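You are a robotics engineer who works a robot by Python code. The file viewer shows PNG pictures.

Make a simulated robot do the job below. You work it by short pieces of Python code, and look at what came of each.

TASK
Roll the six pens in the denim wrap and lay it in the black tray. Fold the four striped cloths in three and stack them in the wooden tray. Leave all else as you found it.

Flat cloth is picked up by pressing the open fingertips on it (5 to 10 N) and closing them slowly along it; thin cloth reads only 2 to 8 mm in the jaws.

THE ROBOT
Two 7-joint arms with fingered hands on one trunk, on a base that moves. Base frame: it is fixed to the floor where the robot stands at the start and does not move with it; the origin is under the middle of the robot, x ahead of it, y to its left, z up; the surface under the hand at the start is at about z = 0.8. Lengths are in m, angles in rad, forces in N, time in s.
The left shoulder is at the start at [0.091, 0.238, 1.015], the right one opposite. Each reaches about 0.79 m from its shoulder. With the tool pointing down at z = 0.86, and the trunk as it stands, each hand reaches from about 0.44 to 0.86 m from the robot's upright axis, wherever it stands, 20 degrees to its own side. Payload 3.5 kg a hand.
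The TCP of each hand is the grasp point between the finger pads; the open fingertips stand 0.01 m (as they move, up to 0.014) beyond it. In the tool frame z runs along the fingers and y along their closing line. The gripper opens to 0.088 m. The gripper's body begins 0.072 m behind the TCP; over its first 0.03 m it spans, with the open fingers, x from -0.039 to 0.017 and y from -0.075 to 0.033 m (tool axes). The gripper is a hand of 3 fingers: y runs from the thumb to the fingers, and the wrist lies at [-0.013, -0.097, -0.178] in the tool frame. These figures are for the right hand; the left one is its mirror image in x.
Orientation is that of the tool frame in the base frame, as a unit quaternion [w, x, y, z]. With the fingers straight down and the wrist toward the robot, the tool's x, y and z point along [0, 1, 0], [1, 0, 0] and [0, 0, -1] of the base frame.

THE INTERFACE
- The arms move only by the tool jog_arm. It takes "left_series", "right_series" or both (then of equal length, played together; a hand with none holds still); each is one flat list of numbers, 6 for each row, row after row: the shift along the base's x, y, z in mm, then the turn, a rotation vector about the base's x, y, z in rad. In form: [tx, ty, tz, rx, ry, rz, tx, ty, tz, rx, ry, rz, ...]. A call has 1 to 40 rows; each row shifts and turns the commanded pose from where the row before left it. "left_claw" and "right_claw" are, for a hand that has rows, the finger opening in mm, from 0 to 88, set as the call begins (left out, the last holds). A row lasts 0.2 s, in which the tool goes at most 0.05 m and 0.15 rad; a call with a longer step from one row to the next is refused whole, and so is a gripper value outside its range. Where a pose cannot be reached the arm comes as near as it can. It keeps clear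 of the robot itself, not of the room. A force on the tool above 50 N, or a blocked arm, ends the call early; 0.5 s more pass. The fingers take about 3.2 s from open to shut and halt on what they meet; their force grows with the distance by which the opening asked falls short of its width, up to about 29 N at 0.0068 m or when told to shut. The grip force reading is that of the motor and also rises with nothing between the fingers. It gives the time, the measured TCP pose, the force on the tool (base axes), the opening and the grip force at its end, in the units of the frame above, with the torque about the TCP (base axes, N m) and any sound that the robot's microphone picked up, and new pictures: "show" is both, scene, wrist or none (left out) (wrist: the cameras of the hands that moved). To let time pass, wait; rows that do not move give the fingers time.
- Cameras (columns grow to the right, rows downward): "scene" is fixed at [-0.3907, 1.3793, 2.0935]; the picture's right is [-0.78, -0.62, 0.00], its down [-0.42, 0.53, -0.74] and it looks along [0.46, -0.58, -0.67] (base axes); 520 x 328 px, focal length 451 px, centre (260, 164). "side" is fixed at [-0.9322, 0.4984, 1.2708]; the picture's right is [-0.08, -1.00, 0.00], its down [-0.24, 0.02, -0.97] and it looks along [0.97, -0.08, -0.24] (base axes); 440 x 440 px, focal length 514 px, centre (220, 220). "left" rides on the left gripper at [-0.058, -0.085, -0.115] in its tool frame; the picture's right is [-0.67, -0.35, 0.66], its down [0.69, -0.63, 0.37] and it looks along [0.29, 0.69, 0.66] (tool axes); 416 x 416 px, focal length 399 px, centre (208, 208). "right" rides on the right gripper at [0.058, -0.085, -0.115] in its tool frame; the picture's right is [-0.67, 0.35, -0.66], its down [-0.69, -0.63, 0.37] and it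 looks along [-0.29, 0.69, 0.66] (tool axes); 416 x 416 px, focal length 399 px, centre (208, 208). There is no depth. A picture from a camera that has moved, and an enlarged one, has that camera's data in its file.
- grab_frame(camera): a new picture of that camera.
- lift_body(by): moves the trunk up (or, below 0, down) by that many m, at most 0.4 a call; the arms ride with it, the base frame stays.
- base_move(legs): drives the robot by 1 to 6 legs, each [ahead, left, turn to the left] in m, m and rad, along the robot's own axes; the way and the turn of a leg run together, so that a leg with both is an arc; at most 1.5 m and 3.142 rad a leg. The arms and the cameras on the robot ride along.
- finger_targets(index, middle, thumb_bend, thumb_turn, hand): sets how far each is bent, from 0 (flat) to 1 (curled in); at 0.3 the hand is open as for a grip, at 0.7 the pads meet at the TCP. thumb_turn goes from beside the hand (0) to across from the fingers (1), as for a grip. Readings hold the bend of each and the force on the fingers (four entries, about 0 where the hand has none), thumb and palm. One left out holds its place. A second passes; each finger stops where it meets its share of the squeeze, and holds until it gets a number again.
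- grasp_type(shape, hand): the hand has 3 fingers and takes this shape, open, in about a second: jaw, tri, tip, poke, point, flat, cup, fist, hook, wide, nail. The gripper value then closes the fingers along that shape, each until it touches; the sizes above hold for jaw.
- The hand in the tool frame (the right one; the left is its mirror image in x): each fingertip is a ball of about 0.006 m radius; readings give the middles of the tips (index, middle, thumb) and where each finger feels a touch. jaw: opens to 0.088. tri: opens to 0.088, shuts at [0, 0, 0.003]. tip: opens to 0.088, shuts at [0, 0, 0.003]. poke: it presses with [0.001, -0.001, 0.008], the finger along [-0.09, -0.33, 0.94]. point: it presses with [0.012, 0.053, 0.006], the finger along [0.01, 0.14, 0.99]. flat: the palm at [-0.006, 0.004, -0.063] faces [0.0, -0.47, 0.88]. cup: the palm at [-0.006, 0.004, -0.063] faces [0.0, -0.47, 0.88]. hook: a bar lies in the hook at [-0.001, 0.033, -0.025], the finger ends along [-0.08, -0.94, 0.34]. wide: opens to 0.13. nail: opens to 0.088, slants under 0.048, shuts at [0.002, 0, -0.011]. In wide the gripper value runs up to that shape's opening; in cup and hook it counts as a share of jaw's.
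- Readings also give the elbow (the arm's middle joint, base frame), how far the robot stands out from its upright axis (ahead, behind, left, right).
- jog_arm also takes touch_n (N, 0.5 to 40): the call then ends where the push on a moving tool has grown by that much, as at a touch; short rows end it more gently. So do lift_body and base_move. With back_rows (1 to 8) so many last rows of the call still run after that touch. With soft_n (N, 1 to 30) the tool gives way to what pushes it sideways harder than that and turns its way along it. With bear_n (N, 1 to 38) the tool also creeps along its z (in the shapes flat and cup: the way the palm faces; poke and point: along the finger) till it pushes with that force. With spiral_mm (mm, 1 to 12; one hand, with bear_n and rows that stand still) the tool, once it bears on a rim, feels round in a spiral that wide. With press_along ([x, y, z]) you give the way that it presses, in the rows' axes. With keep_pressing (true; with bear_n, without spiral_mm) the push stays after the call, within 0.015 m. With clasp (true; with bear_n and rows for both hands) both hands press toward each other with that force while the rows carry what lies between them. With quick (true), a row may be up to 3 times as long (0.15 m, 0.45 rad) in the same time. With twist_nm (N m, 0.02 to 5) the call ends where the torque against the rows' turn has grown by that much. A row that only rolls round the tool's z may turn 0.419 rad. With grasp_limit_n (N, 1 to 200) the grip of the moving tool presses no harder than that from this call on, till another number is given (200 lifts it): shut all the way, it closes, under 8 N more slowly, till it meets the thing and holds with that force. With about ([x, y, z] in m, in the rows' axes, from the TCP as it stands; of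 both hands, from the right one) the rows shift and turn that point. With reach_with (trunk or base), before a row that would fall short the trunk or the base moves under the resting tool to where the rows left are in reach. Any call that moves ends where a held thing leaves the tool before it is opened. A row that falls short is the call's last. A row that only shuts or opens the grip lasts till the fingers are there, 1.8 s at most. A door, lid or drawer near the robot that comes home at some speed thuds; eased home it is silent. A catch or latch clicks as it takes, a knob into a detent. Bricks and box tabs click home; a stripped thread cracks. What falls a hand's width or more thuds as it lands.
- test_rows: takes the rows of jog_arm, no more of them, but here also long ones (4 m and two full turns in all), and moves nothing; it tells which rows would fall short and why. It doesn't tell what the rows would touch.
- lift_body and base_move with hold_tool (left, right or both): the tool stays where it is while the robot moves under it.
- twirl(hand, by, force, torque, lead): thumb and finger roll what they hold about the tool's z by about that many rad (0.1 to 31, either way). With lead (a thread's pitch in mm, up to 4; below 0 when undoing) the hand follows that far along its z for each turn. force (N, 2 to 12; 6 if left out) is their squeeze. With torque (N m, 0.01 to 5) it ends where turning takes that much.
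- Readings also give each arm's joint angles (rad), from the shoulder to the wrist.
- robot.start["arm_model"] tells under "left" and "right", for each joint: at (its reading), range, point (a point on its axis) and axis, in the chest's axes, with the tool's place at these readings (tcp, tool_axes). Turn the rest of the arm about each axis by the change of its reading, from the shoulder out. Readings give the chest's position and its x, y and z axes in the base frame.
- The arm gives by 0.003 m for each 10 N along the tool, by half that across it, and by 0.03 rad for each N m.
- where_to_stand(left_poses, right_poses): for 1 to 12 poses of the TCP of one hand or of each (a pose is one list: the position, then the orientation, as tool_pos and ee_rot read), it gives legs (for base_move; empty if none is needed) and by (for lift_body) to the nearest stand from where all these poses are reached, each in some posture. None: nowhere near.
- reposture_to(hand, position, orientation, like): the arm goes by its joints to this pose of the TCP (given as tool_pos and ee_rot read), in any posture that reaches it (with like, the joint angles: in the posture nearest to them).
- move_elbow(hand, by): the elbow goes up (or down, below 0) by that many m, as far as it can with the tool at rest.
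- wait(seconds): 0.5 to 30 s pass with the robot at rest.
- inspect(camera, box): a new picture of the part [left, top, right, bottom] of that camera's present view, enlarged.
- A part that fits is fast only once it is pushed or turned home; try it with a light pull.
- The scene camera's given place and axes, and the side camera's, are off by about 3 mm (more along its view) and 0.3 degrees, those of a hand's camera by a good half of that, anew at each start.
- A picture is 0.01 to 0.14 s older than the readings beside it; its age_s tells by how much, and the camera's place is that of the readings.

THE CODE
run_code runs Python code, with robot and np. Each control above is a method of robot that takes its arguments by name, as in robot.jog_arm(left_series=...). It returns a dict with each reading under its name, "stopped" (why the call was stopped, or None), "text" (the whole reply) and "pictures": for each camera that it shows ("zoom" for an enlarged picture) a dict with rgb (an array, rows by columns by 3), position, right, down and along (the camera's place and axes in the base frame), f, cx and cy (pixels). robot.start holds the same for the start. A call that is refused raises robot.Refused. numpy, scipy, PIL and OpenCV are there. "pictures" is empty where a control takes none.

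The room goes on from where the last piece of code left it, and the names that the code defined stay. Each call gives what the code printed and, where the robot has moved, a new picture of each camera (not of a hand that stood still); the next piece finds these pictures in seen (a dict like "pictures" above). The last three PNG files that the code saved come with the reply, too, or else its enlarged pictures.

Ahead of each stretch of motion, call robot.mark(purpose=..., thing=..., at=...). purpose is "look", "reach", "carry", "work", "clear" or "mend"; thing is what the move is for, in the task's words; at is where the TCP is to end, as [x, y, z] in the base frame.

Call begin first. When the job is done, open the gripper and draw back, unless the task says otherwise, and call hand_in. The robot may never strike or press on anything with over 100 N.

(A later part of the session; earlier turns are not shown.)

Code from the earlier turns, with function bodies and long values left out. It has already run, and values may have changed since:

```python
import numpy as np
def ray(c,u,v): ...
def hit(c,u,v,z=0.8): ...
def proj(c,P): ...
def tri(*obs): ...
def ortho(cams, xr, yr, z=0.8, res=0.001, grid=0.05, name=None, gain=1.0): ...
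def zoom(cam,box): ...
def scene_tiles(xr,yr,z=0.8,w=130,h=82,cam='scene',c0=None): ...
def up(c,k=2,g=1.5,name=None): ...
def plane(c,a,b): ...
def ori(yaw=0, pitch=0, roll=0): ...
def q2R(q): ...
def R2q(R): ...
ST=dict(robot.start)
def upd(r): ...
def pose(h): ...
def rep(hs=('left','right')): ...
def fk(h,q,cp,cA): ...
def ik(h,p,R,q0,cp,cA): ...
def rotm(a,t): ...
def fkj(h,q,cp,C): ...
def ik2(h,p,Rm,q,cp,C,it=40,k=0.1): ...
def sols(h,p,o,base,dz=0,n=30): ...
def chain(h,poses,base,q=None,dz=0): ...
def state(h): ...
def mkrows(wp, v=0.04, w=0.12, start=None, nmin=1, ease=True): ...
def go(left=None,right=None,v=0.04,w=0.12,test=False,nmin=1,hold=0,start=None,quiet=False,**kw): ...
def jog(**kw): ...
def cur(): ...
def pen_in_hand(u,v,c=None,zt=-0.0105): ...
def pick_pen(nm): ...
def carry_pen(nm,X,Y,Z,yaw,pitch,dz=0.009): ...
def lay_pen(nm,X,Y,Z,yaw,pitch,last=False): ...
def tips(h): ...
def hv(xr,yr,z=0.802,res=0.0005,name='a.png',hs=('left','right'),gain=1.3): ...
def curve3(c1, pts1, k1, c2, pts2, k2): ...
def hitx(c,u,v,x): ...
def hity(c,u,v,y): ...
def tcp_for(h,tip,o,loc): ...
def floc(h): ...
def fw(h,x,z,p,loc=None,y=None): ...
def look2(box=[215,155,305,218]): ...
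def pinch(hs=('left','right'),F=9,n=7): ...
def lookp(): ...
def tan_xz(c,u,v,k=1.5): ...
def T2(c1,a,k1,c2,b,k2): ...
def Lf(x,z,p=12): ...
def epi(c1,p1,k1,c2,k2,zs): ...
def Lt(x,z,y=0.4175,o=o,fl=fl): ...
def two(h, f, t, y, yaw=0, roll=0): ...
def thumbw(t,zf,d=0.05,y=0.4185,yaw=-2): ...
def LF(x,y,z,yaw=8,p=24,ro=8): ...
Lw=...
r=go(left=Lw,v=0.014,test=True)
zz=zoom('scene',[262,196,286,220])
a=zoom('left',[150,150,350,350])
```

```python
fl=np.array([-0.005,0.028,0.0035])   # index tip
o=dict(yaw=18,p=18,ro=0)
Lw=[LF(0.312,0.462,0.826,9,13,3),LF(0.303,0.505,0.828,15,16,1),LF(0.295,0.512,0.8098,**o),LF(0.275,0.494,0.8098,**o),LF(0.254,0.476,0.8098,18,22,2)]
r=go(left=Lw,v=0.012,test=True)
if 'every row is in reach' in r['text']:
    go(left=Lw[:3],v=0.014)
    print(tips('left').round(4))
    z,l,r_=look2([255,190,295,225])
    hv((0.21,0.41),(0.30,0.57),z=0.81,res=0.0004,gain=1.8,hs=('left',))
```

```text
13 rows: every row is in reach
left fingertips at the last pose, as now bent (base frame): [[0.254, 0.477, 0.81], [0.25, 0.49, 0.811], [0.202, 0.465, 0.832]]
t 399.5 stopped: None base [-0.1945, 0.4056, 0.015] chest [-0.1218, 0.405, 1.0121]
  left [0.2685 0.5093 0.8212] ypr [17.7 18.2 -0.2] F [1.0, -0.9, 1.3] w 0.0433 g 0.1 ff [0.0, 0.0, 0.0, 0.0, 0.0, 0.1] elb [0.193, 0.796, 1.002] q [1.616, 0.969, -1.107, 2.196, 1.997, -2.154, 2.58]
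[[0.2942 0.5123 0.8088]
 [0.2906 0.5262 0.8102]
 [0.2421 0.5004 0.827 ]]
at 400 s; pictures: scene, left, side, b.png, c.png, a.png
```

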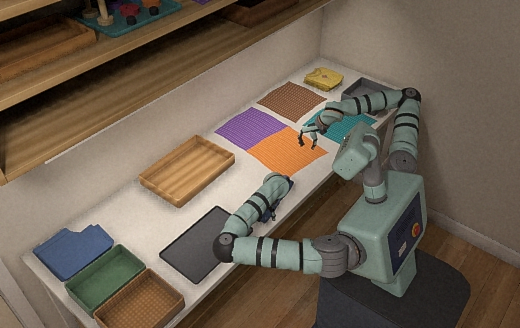

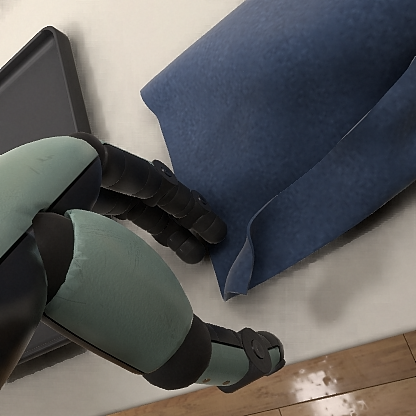

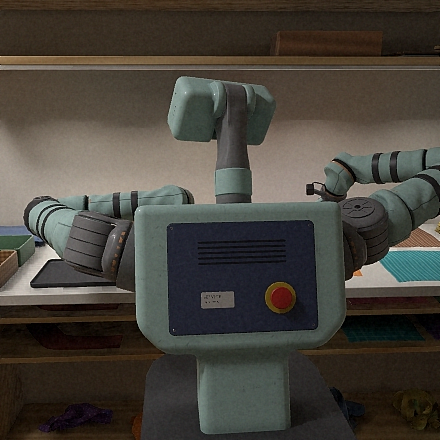

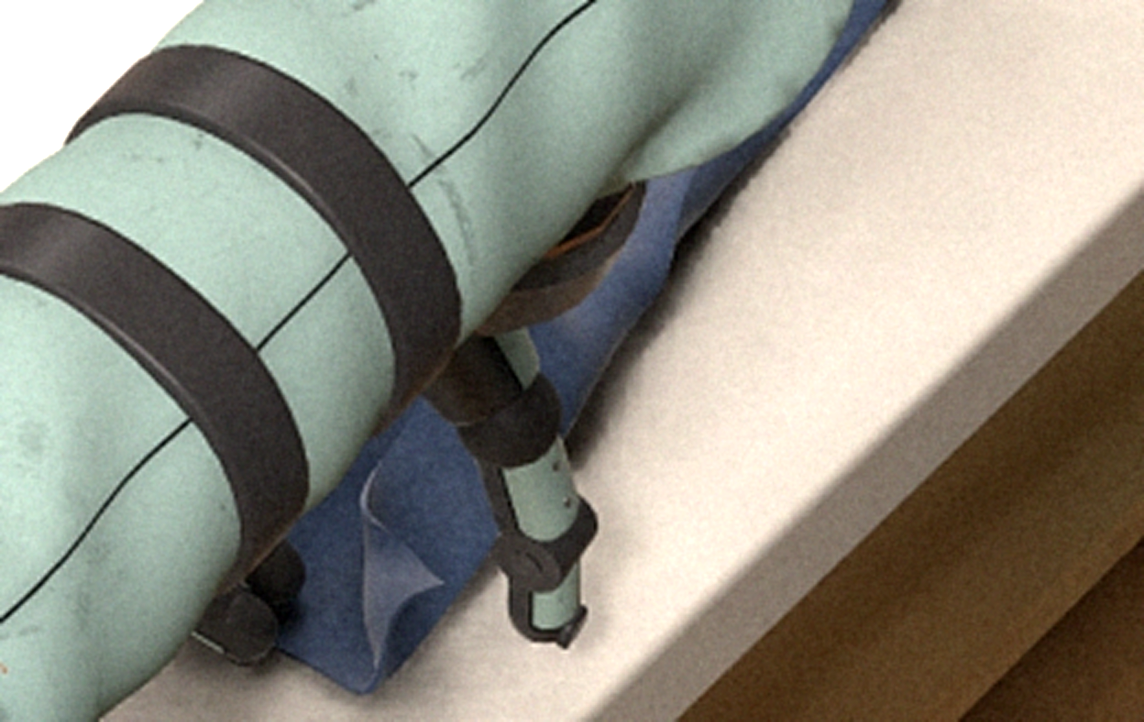

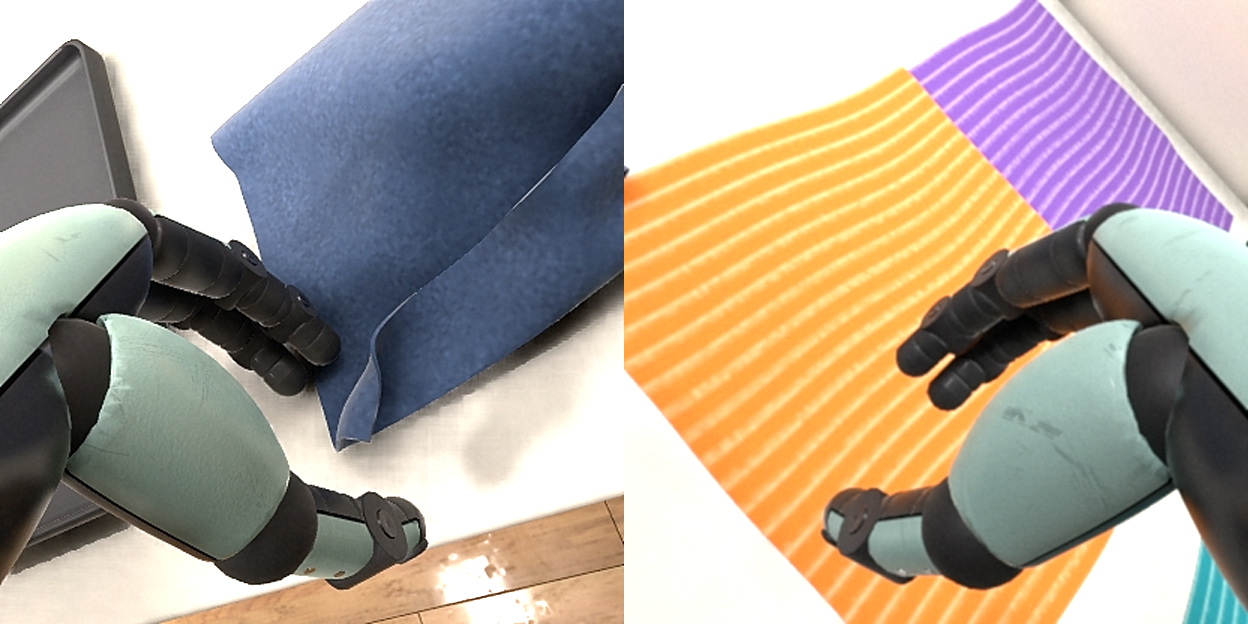

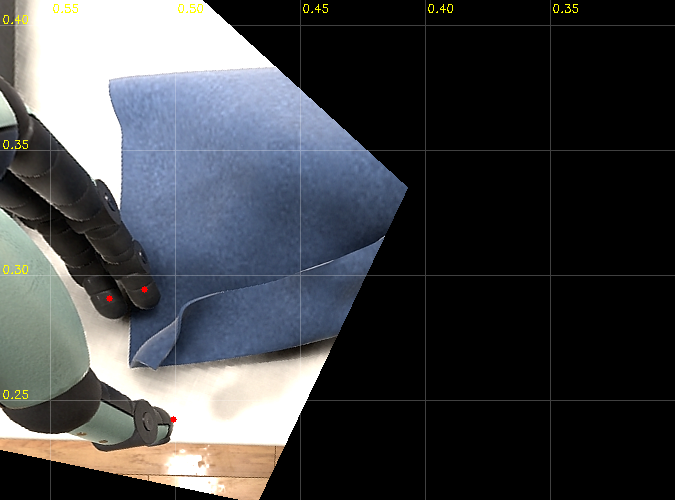

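```python
Lw=[LF(0.278,0.505,0.8108,18,19,1),LF(0.266,0.486,0.8108,17,22,3),LF(0.266,0.452,0.8108,15,22,5)]
go(left=Lw,v=0.007)
print(tips('left').round(4))
z,l,r_=look2([255,190,295,225])
hv((0.21,0.41),(0.30,0.57),z=0.81,res=0.0004,gain=1.8,hs=('left',))
```

```text
t 402.7 stopped: None base [-0.1945, 0.4056, 0.015] chest [-0.1219, 0.4046, 1.0126]
  left [0.2415 0.4499 0.8251] ypr [15.2 21.9  5. ] F [-0.7, 0.8, -0.4] w 0.0433 g 0.1 ff [0.0, 0.1, 0.0, 0.0, 0.0, 0.0] elb [0.223, 0.729, 1.022] q [1.777, 0.763, -1.222, 2.094, 2.149, -2.194, 2.67]
[[0.2662 0.4519 0.8107]
 [0.2638 0.4659 0.8133]
 [0.215  0.4426 0.8327]]
at 403 s; pictures: scene, left, side, b.png, c.png, a.png
```

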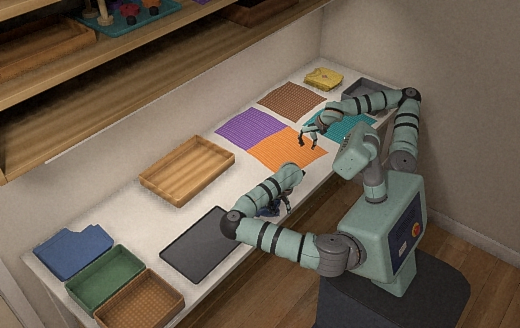

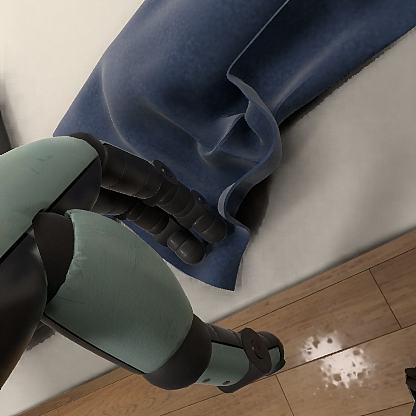

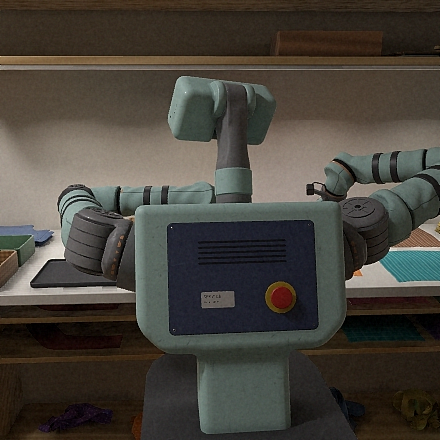

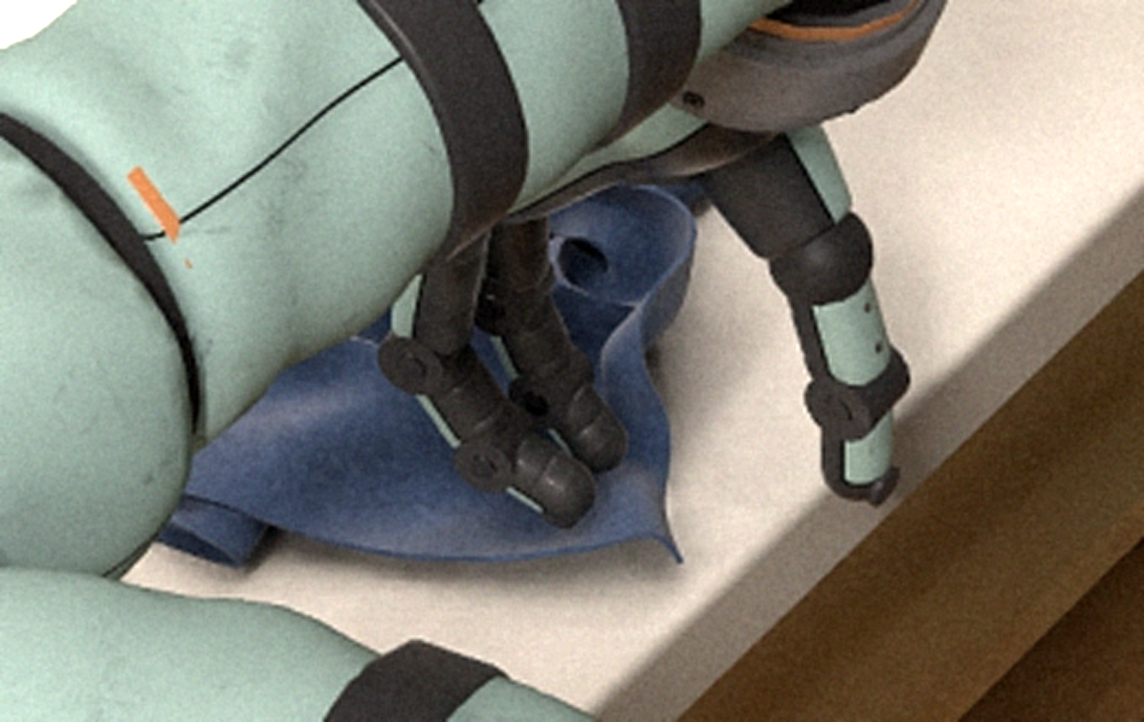

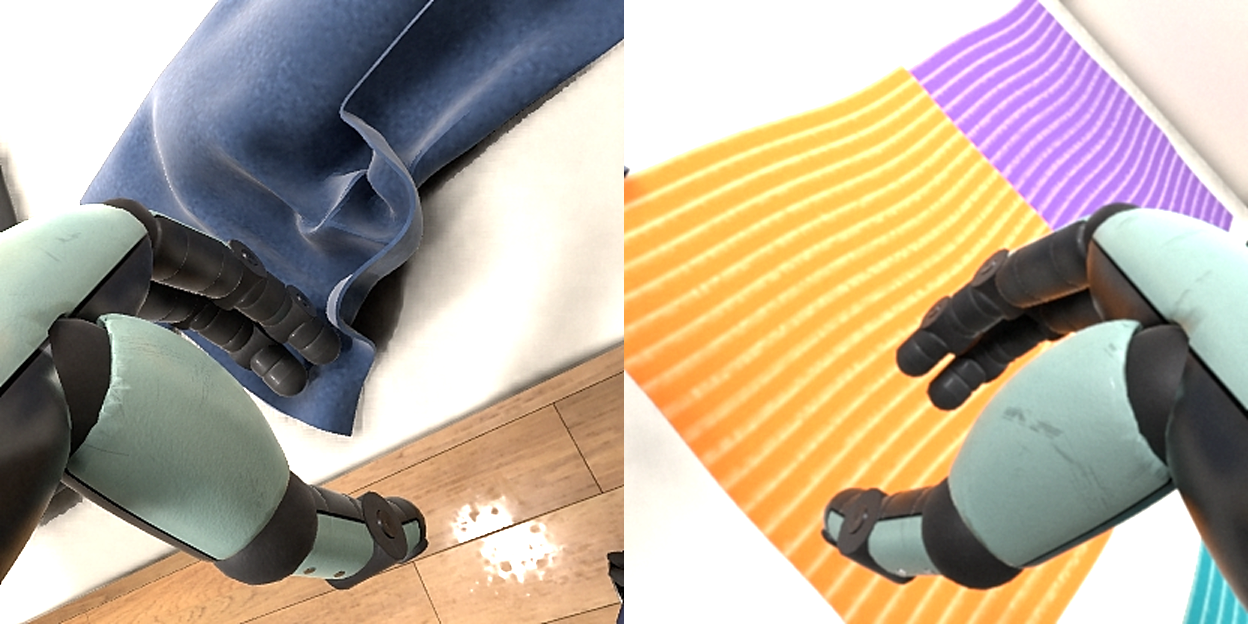

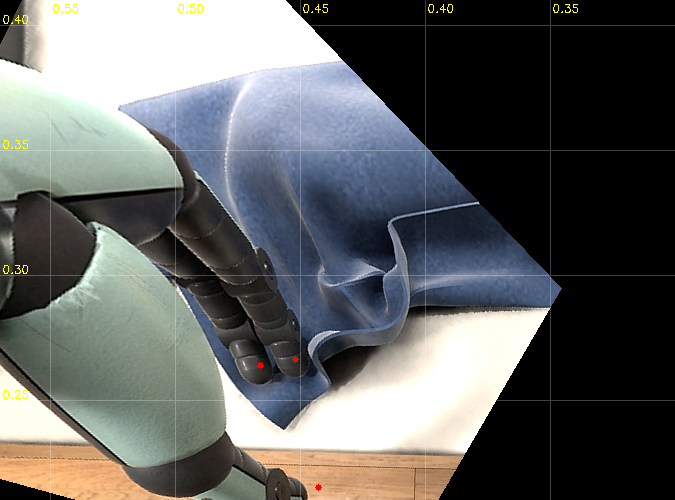

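```python
robot.mark(purpose='work',thing='denim wrap',at=[0.235,0.50,0.822])
Lw=[LF(0.265,0.455,0.8088,14,22,3),LF(0.261,0.48,0.8085,10,22,-2),LF(0.258,0.503,0.8088,7,22,-6)]
go(left=Lw,v=0.008)
print(tips('left').round(4))
z,l,r_=look2([255,190,295,225])
hv((0.21,0.41),(0.30,0.57),z=0.81,res=0.0004,gain=1.8,hs=('left',))
```

```text
t 405.0 stopped: None base [-0.1945, 0.4056, 0.015] chest [-0.1219, 0.4049, 1.0122]
  left [0.2331 0.5063 0.8222] ypr [ 7.1 21.9 -5.5] F [0.0, -3.4, -1.8] w 0.0433 g 0.0 ff [0.0, 0.0, 0.1, 0.0, 0.0, 0.1] elb [0.178, 0.816, 0.978] q [1.484, 1.007, -0.965, 2.314, 1.983, -2.086, 2.431]
[[0.2583 0.5042 0.8087]
 [0.2569 0.5185 0.8088]
 [0.206  0.5022 0.8298]]
at 405 s; pictures: scene, left, side, b.png, c.png, a.png
```

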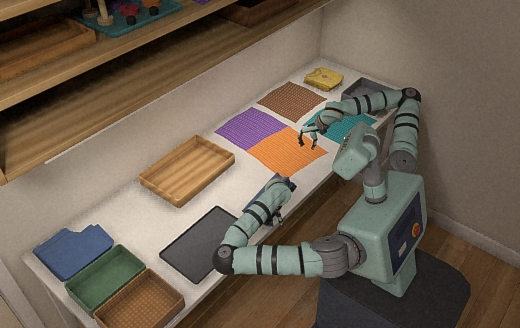

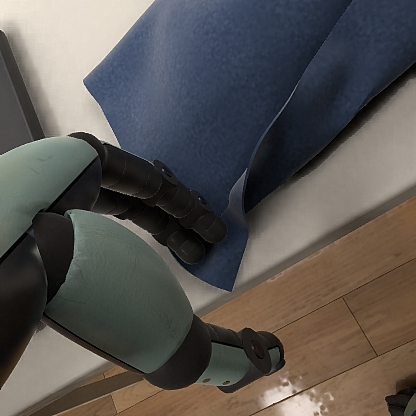

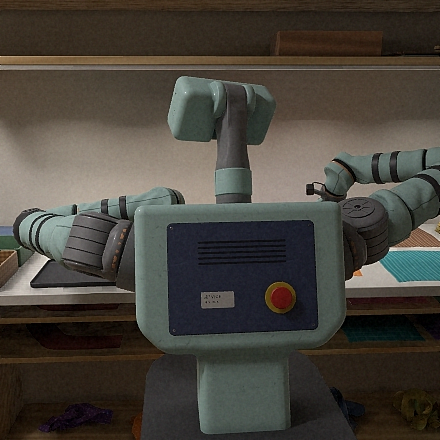

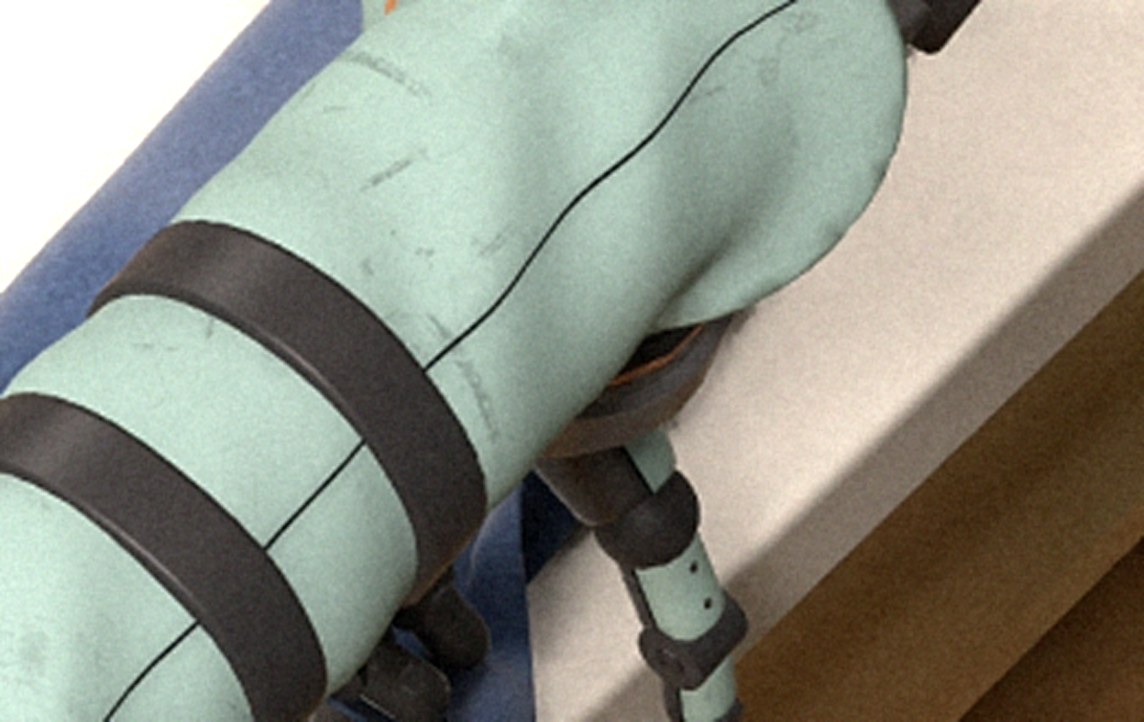

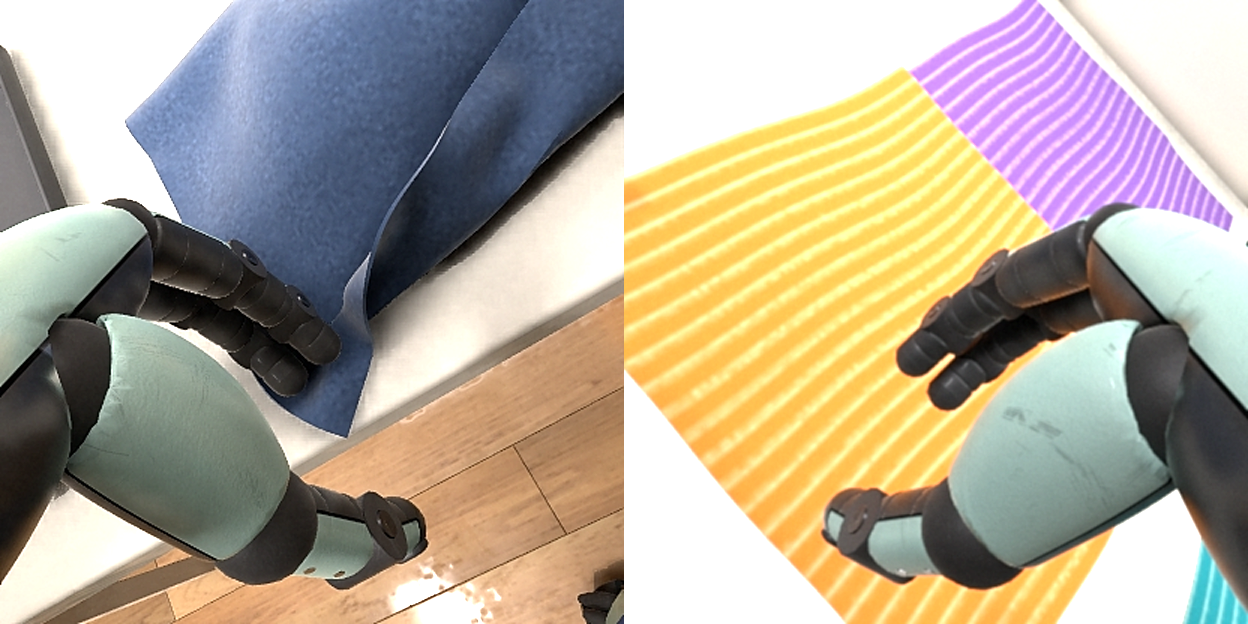

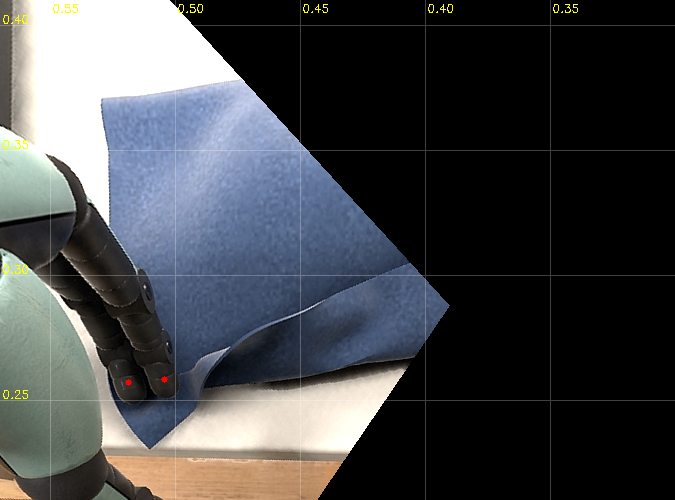

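```python
robot.mark(purpose='work',thing='denim wrap',at=[0.305,0.335,0.855])
fr=np.array([-0.002,0.028,0.0035])
def RF(x,y,z,yaw=8,p=18,ro=4): return tcp_for('right',(x,y,z),(yaw,p,ro),fr)
Rw=[(0.32,0.25,0.885,6,12,7),RF(0.332,0.34,0.845)]
go(right=Rw,v=0.03,right_claw=44)
r0=r_
z,l,r_=look2([255,175,300,215])
hv((0.21,0.41),(0.25,0.55),z=0.81,res=0.0004,gain=1.8,hs=('right',))
```

```text
t 407.5 stopped: None base [-0.1945, 0.4056, 0.015] chest [-0.1215, 0.4057, 1.0122]
  right [0.3059 0.3383 0.8565] ypr [ 8.2 17.8  4.2] F [2.5, -1.5, 0.0] w 0.0422 g 0.1 ff [0.1, 0.0, 0.1, 0.1, 0.0, 0.0] elb [0.185, 0.046, 1.145] q [2.234, 1.045, -1.756, 2.051, -1.948, 1.264, -2.093]
at 408 s; pictures: scene, right, side, b.png, c.png, a.png
```

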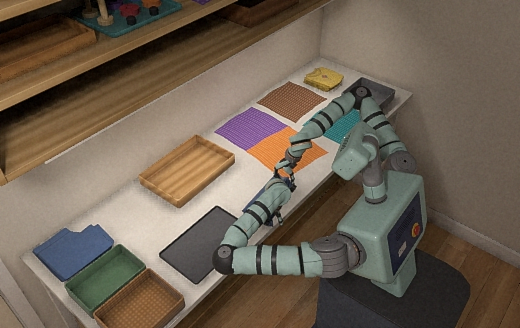

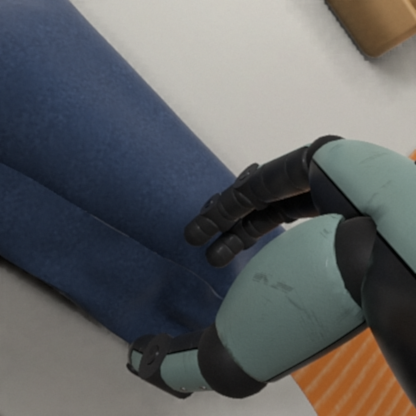

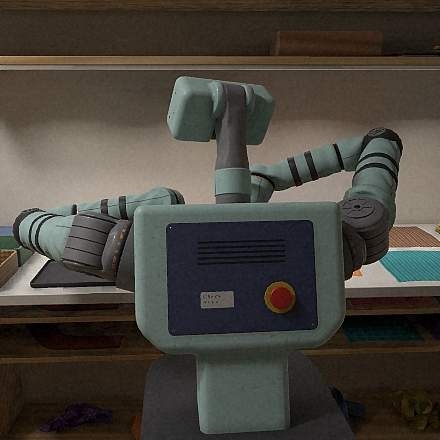

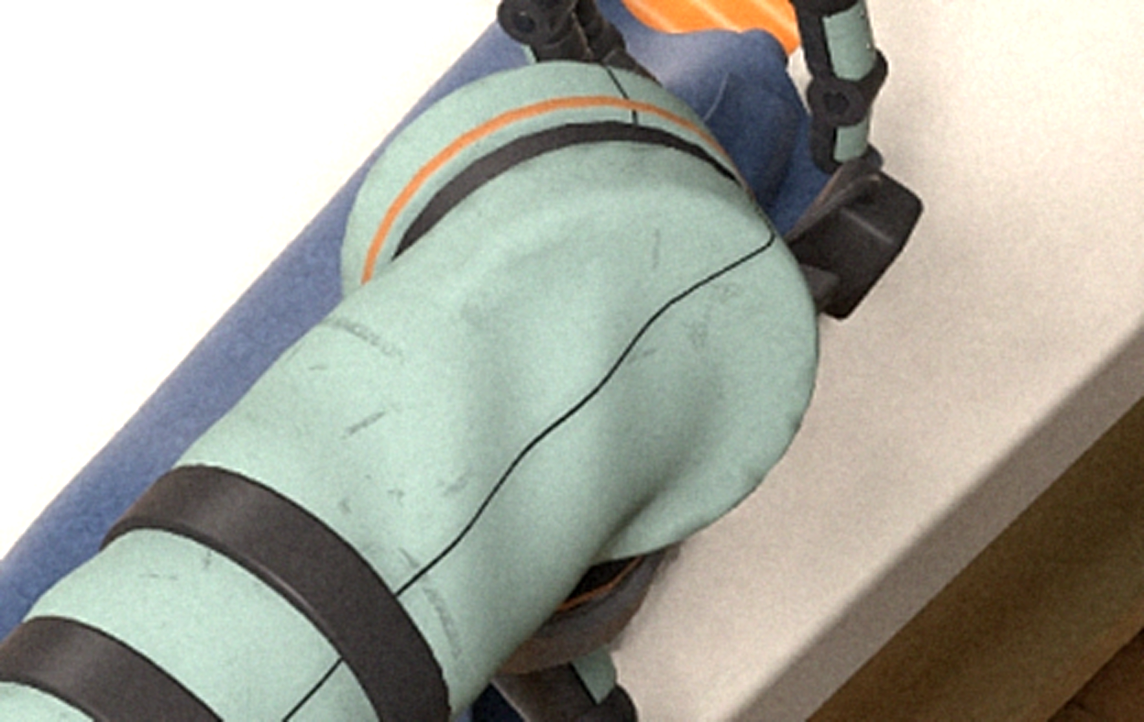

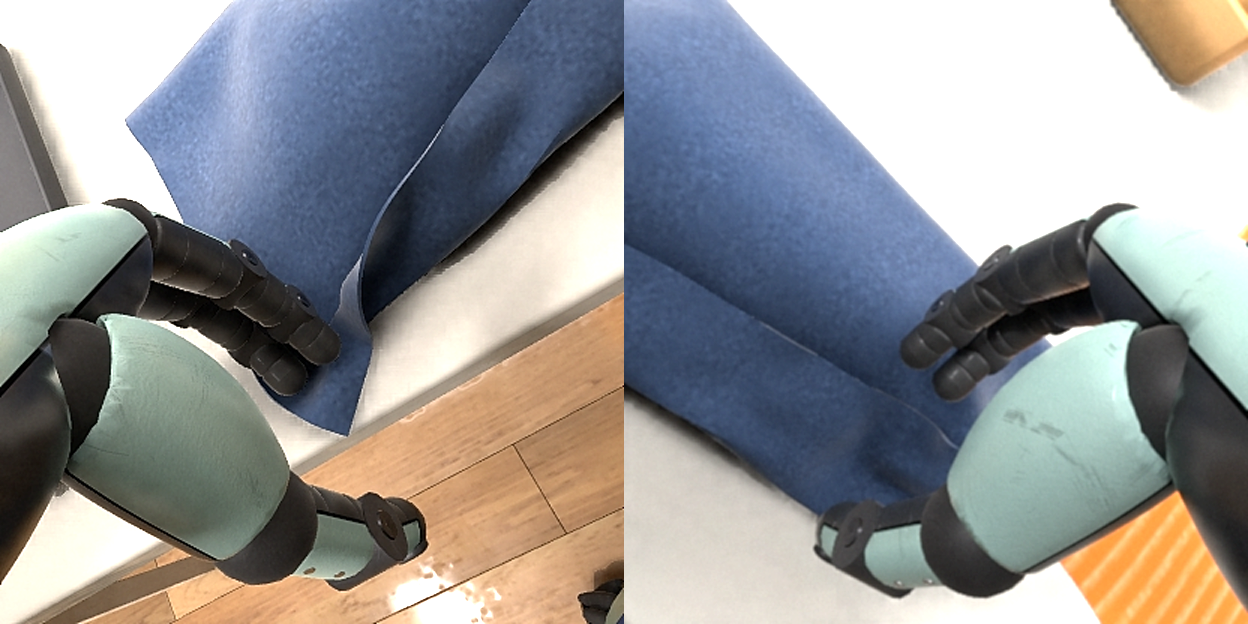

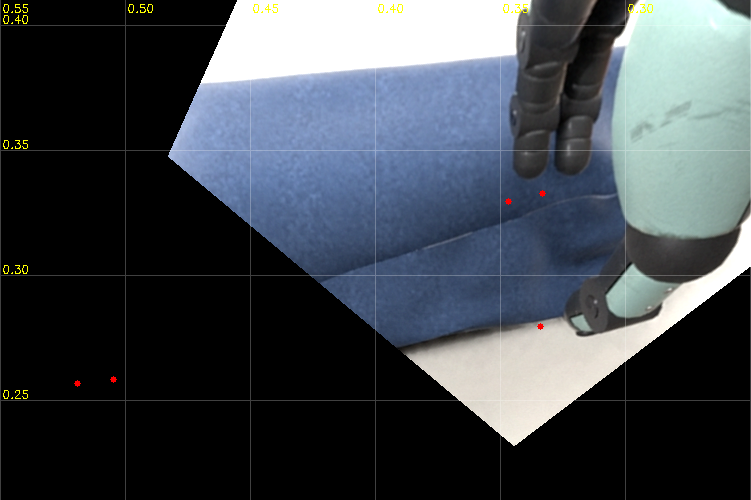

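```python
zz=zoom('scene',[272,170,294,188]);up(zz,2.0,2.2,'b.png')
b=zoom('right',[70,190,270,390]);up(b,2.2,2.4,'c.png')
```

```text
at 408 s; pictures: b.png, c.png
```

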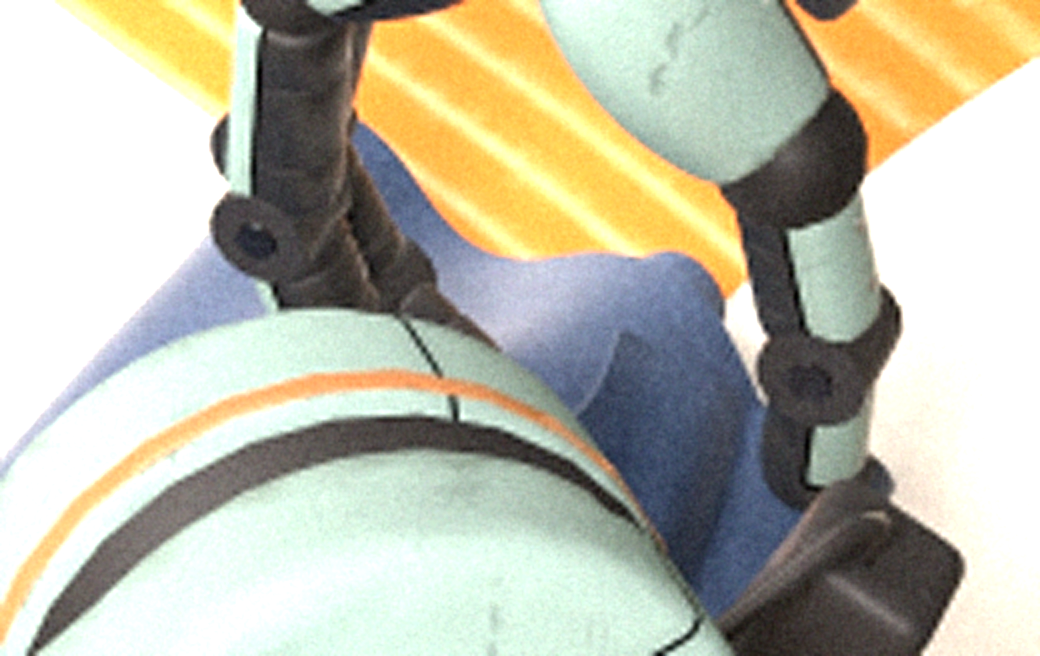

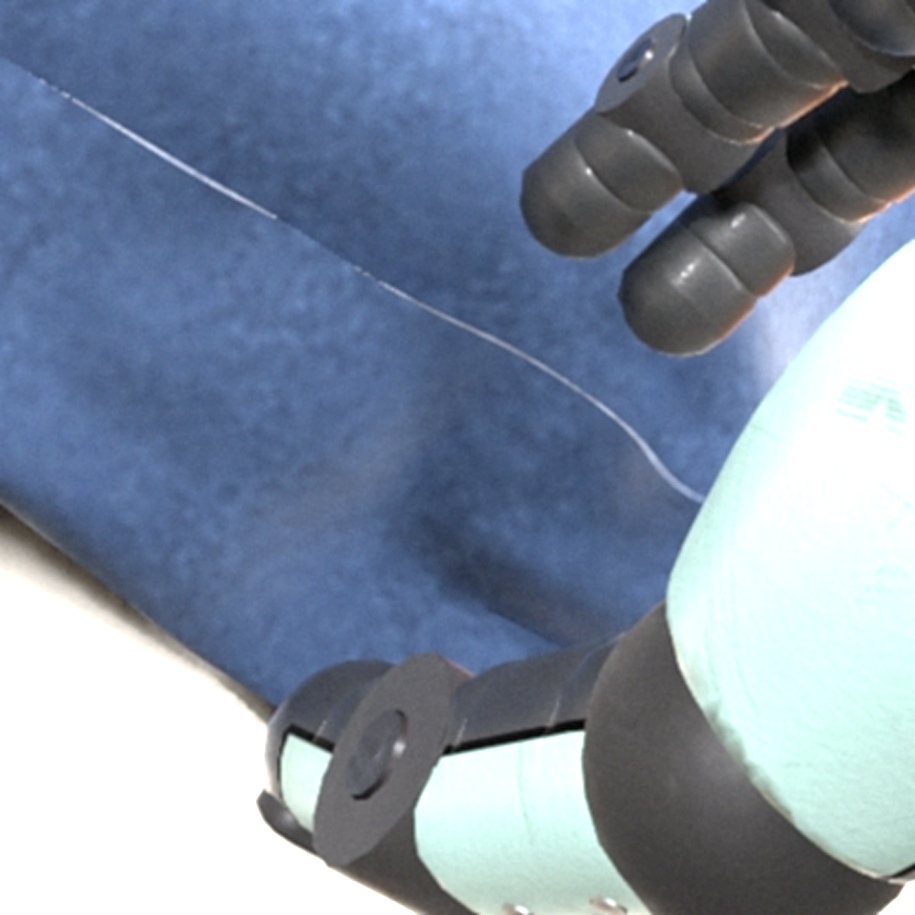

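```python
print('corner');epi(zz,(620,332),2.0,b,2.2,(0.81,0.815,0.82,0.825,0.83))
print('edge');epi(zz,(580,413),2.0,b,2.2,(0.81,0.815,0.82,0.825,0.83))
print('edge2');epi(zz,(608,375),2.0,b,2.2,(0.81,0.815,0.82,0.825,0.83))
print('margin top');epi(zz,(670,252),2.0,b,2.2,(0.81,0.82,0.83))
```

```text
corner
    [0.3445 0.2864 0.81  ] [850. 528.]
    [0.3416 0.2906 0.815 ] [838. 520.]
    [0.3387 0.2949 0.82  ] [826. 512.]
    [0.3359 0.2991 0.825 ] [813. 504.]
    [0.333  0.3034 0.83  ] [799. 495.]
edge
    [0.3398 0.3014 0.81  ] [749. 466.]
    [0.3369 0.3056 0.815 ] [734. 457.]
    [0.3341 0.3098 0.82  ] [718. 447.]
    [0.3312 0.314  0.825 ] [702. 436.]
    [0.3284 0.3182 0.83  ] [684. 425.]
edge2
    [0.341  0.2936 0.81  ] [796. 506.]
    [0.3382 0.2978 0.815 ] [783. 497.]
    [0.3353 0.3021 0.82  ] [769. 489.]
    [0.3325 0.3063 0.825 ] [754. 479.]
    [0.3296 0.3105 0.83  ] [738. 469.]
margin top
    [0.3481 0.2705 0.81  ] [946. 598.]
    [0.3423 0.2792 0.82  ] [928. 587.]
    [0.3366 0.2878 0.83  ] [907. 574.]
at 408 s; pictures: none, as the robot has not moved
```

```python
def campos(h,w): 
    return np.array(w[:3])+ori(*w[3:]).apply([-0.058 if h=='left' else 0.058,-0.085,-0.115])
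def body(h,w):
    s=-1 if h=='left' else 1
    P=[[s*x,y,zz_] for x in (-0.039,0.017) for y in (-0.075,0.033) for zz_ in (-0.072,-0.102)]+[[-0.013*s,-0.097,-0.178],[s*0.058,-0.085,-0.115],[s*0.03,-0.09,-0.13]]
    return np.array(w[:3])+ori(*w[3:]).apply(P)
Lb=body('left',state('left'));print(Lb.round(3)[-3:])
fm=np.array([-0.009,0.028,0.0035])
def RM(x,y,z,yaw=8,p=28,ro=25): return tcp_for('right',(x,y,z),(yaw,p,ro),fm)
for p,ro in [(20,20),(28,25),(32,30),(25,35)]:
    for xx in (0.292,0.252):
        w=RM(xx,0.448,0.81,8,p,ro);Rb=body('right',w)
        D=np.linalg.norm(Rb[:,None]-Lb[None],axis=2);i=np.unravel_index(D.argmin(),D.shape)
        print(p,ro,xx,'cam',Rb[-2].round(3),'camdist',np.linalg.norm(Rb[-2]-Lb[-2]).round(3),'min',D.min().round(3),i,'wrist',np.linalg.norm(Rb[-3]-Lb[-3]).round(3))
go(right=[RM(0.305,0.40,0.845),RM(0.296,0.446,0.83),RM(0.293,0.448,0.81),RM(0.255,0.44,0.81),RM(0.262,0.39,0.81,8,26,15),RM(0.285,0.29,0.81,8,24,5)],v=0.02,test=True)
```

```text
[[0.205 0.533 1.022]
 [0.205 0.456 0.965]
 [0.201 0.485 0.978]]
20 20 0.292 cam [0.229 0.462 0.975] camdist 0.027 min 0.027 (np.int64(9), np.int64(9)) wrist 0.164
20 20 0.252 cam [0.189 0.462 0.975] camdist 0.019 min 0.019 (np.int64(9), np.int64(9)) wrist 0.159
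28 25 0.292 cam [0.255 0.454 0.983] camdist 0.053 min 0.053 (np.int64(9), np.int64(9)) wrist 0.182
28 25 0.252 cam [0.215 0.454 0.983] camdist 0.021 min 0.021 (np.int64(9), np.int64(9)) wrist 0.172
32 30 0.292 cam [0.269 0.443 0.985] camdist 0.068 min 0.063 (np.int64(4), np.int64(9)) wrist 0.198
32 30 0.252 cam [0.229 0.443 0.985] camdist 0.034 min 0.034 (np.int64(9), np.int64(9)) wrist 0.186
25 35 0.292 cam [0.249 0.429 0.981] camdist 0.054 min 0.054 (np.int64(9), np.int64(9)) wrist 0.207
25 35 0.252 cam [0.209 0.429 0.981] camdist 0.032 min 0.032 (np.int64(9), np.int64(9)) wrist 0.201
20 rows: every row is in reach
right fingertips at the last pose, as now bent (base frame): [[0.283, 0.303, 0.812], [0.285, 0.29, 0.81], [0.234, 0.291, 0.835]]
at 408 s; pictures: scene, side
```

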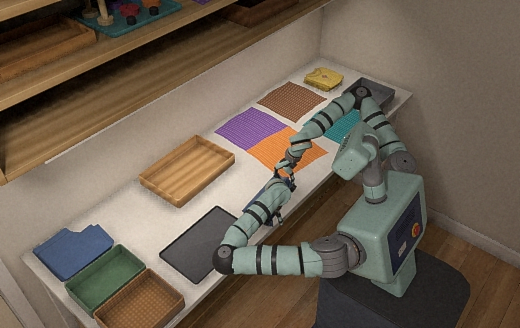

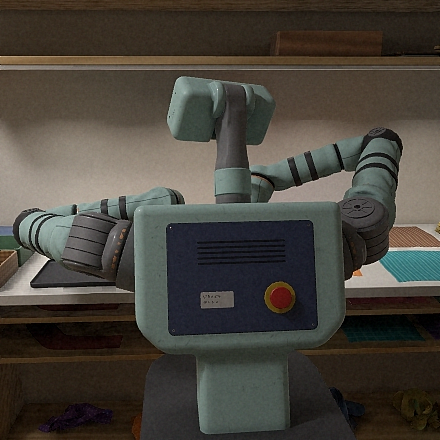

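```python
lm=np.array(ST['left_fingertips'][1])
Lp=tcp_for('left',(0.257,0.5165,0.808),(-4,20,-18),lm)
Lw=[Lp,Lp,Lp]
Rw=[RM(0.306,0.40,0.85,8,27,24),RM(0.297,0.445,0.833,8,30,30),RM(0.294,0.449,0.8105,8,30,30)]
for xx in (0.294,0.25):
    print(np.linalg.norm(campos('left',Lp)-campos('right',RM(xx,0.447,0.81,8,30,30))))
r=go(left=Lw,right=Rw,v=0.015,test=True)
if 'every row is in reach' in r['text']:
    go(left=Lw,right=Rw,v=0.015,w=0.1,hold=1)
    print(tips('left').round(4),tips('right').round(4))
    z,l,r_=look2([255,185,300,225])
```

```text
0.08835295885858294
0.05935090585475688
11 rows: every row is in reach
left fingertips at the last pose, as now bent (base frame): [[0.257, 0.501, 0.812], [0.256, 0.515, 0.808], [0.203, 0.51, 0.83]]
right fingertips at the last pose, as now bent (base frame): [[0.295, 0.461, 0.818], [0.294, 0.449, 0.81], [0.248, 0.449, 0.844]]
t 410.3 stopped: None base [-0.1945, 0.4056, 0.015] chest [-0.122, 0.4061, 1.0122]
  left [0.2314 0.5107 0.8232] ypr [ -4.2  19.9 -17.8] F [0.3, -1.6, 2.2] w 0.0437 g 0.0 ff [0.0, 0.0, 0.1, 0.1, 0.0, 0.0] elb [0.14, 0.85, 0.938] q [1.222, 1.07, -0.721, 2.37, 1.831, -1.866, 2.103]
  right [0.2728 0.4522 0.8317] ypr [ 8.  30.  29.7] F [-0.3, -1.7, 0.0] w 0.0422 g 0.0 ff [0.2, 0.0, 0.1, 0.0, 0.0, 0.0] elb [0.22, 0.08, 1.086] q [2.012, 0.873, -1.588, 1.953, -1.803, 1.002, -1.717]
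[[0.2565 0.503  0.8117]
 [0.2569 0.5171 0.8089]
 [0.2038 0.5113 0.8301]] [[0.2945 0.461  0.8173]
 [0.2927 0.4489 0.8118]
 [0.248  0.4491 0.8436]]
at 410 s; pictures: scene, right, left, side, b.png, c.png
```

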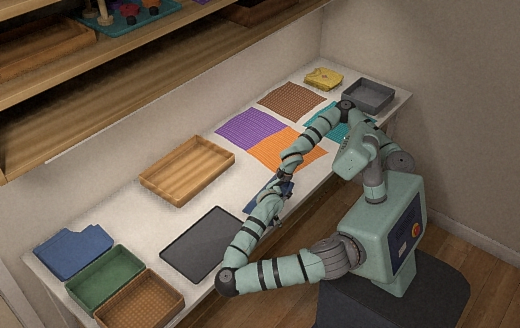

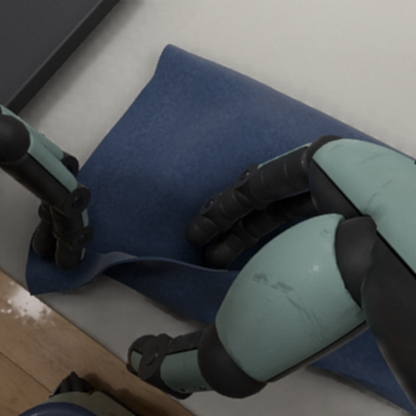

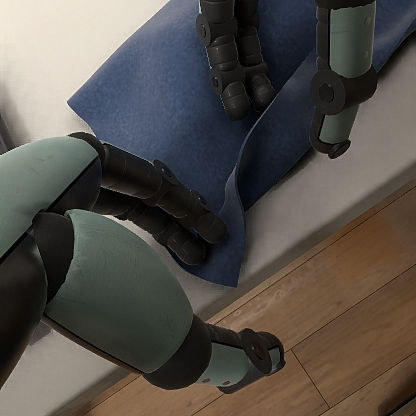

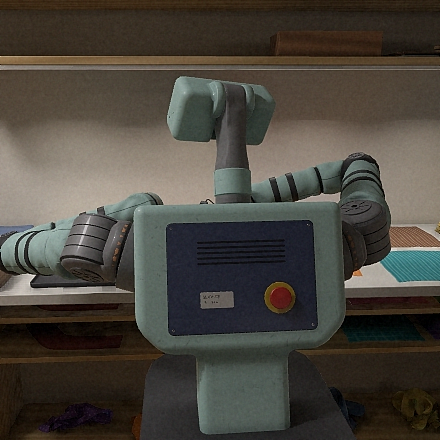

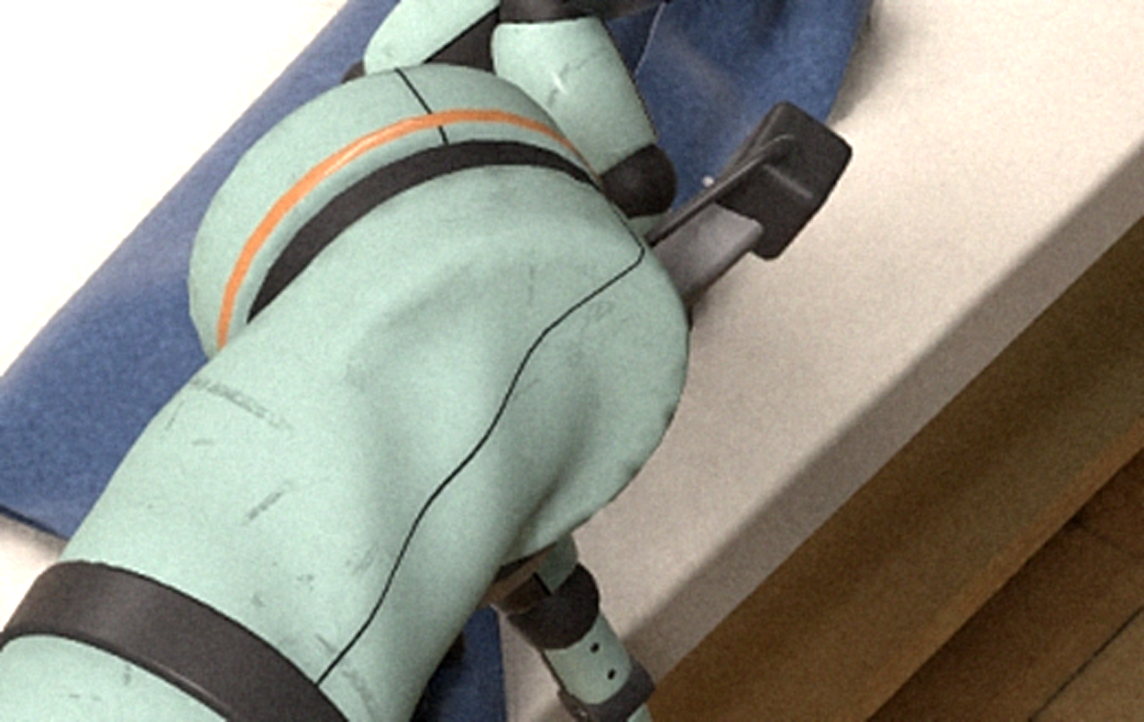

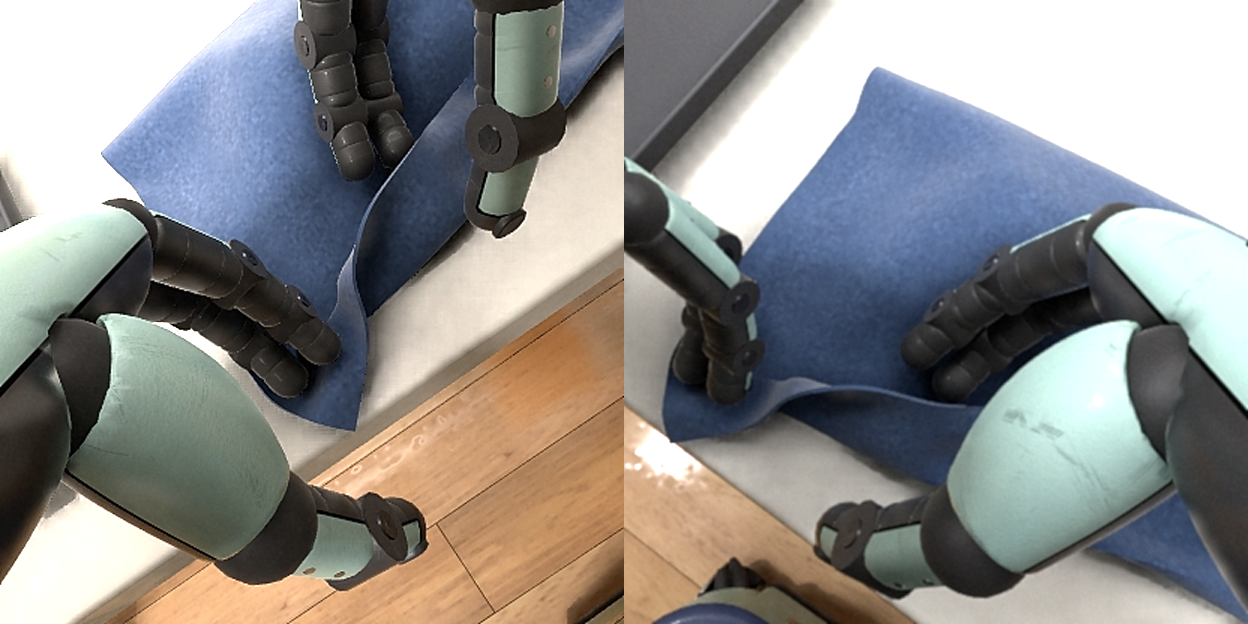

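```python
Rw=[RM(0.275,0.446,0.8125,8,30,30),RM(0.259,0.440,0.812,8,30,29),RM(0.249,0.432,0.8105,8,29,26)]
go(right=Rw,v=0.008)
print(tips('right').round(4))
z,l,r_=look2([255,185,300,225])
hv((0.21,0.41),(0.28,0.55),z=0.81,res=0.0005,gain=1.8)
```

```text
t 412.5 stopped: None base [-0.1945, 0.4056, 0.015] chest [-0.1219, 0.4061, 1.0121]
  right [0.2273 0.4353 0.8295] ypr [ 8.1 29.1 26.2] F [-1.5, -3.0, -2.0] w 0.044 g 0.1 ff [0.1, 0.0, 0.0, 0.0, 0.0, 0.0] elb [0.214, 0.07, 1.098] q [2.051, 0.916, -1.613, 2.142, -1.913, 1.04, -1.585]
[[0.2491 0.4441 0.8151]
 [0.2496 0.4316 0.8098]
 [0.2008 0.4324 0.842 ]]
at 413 s; pictures: scene, right, side, b.png, c.png, a.png
```

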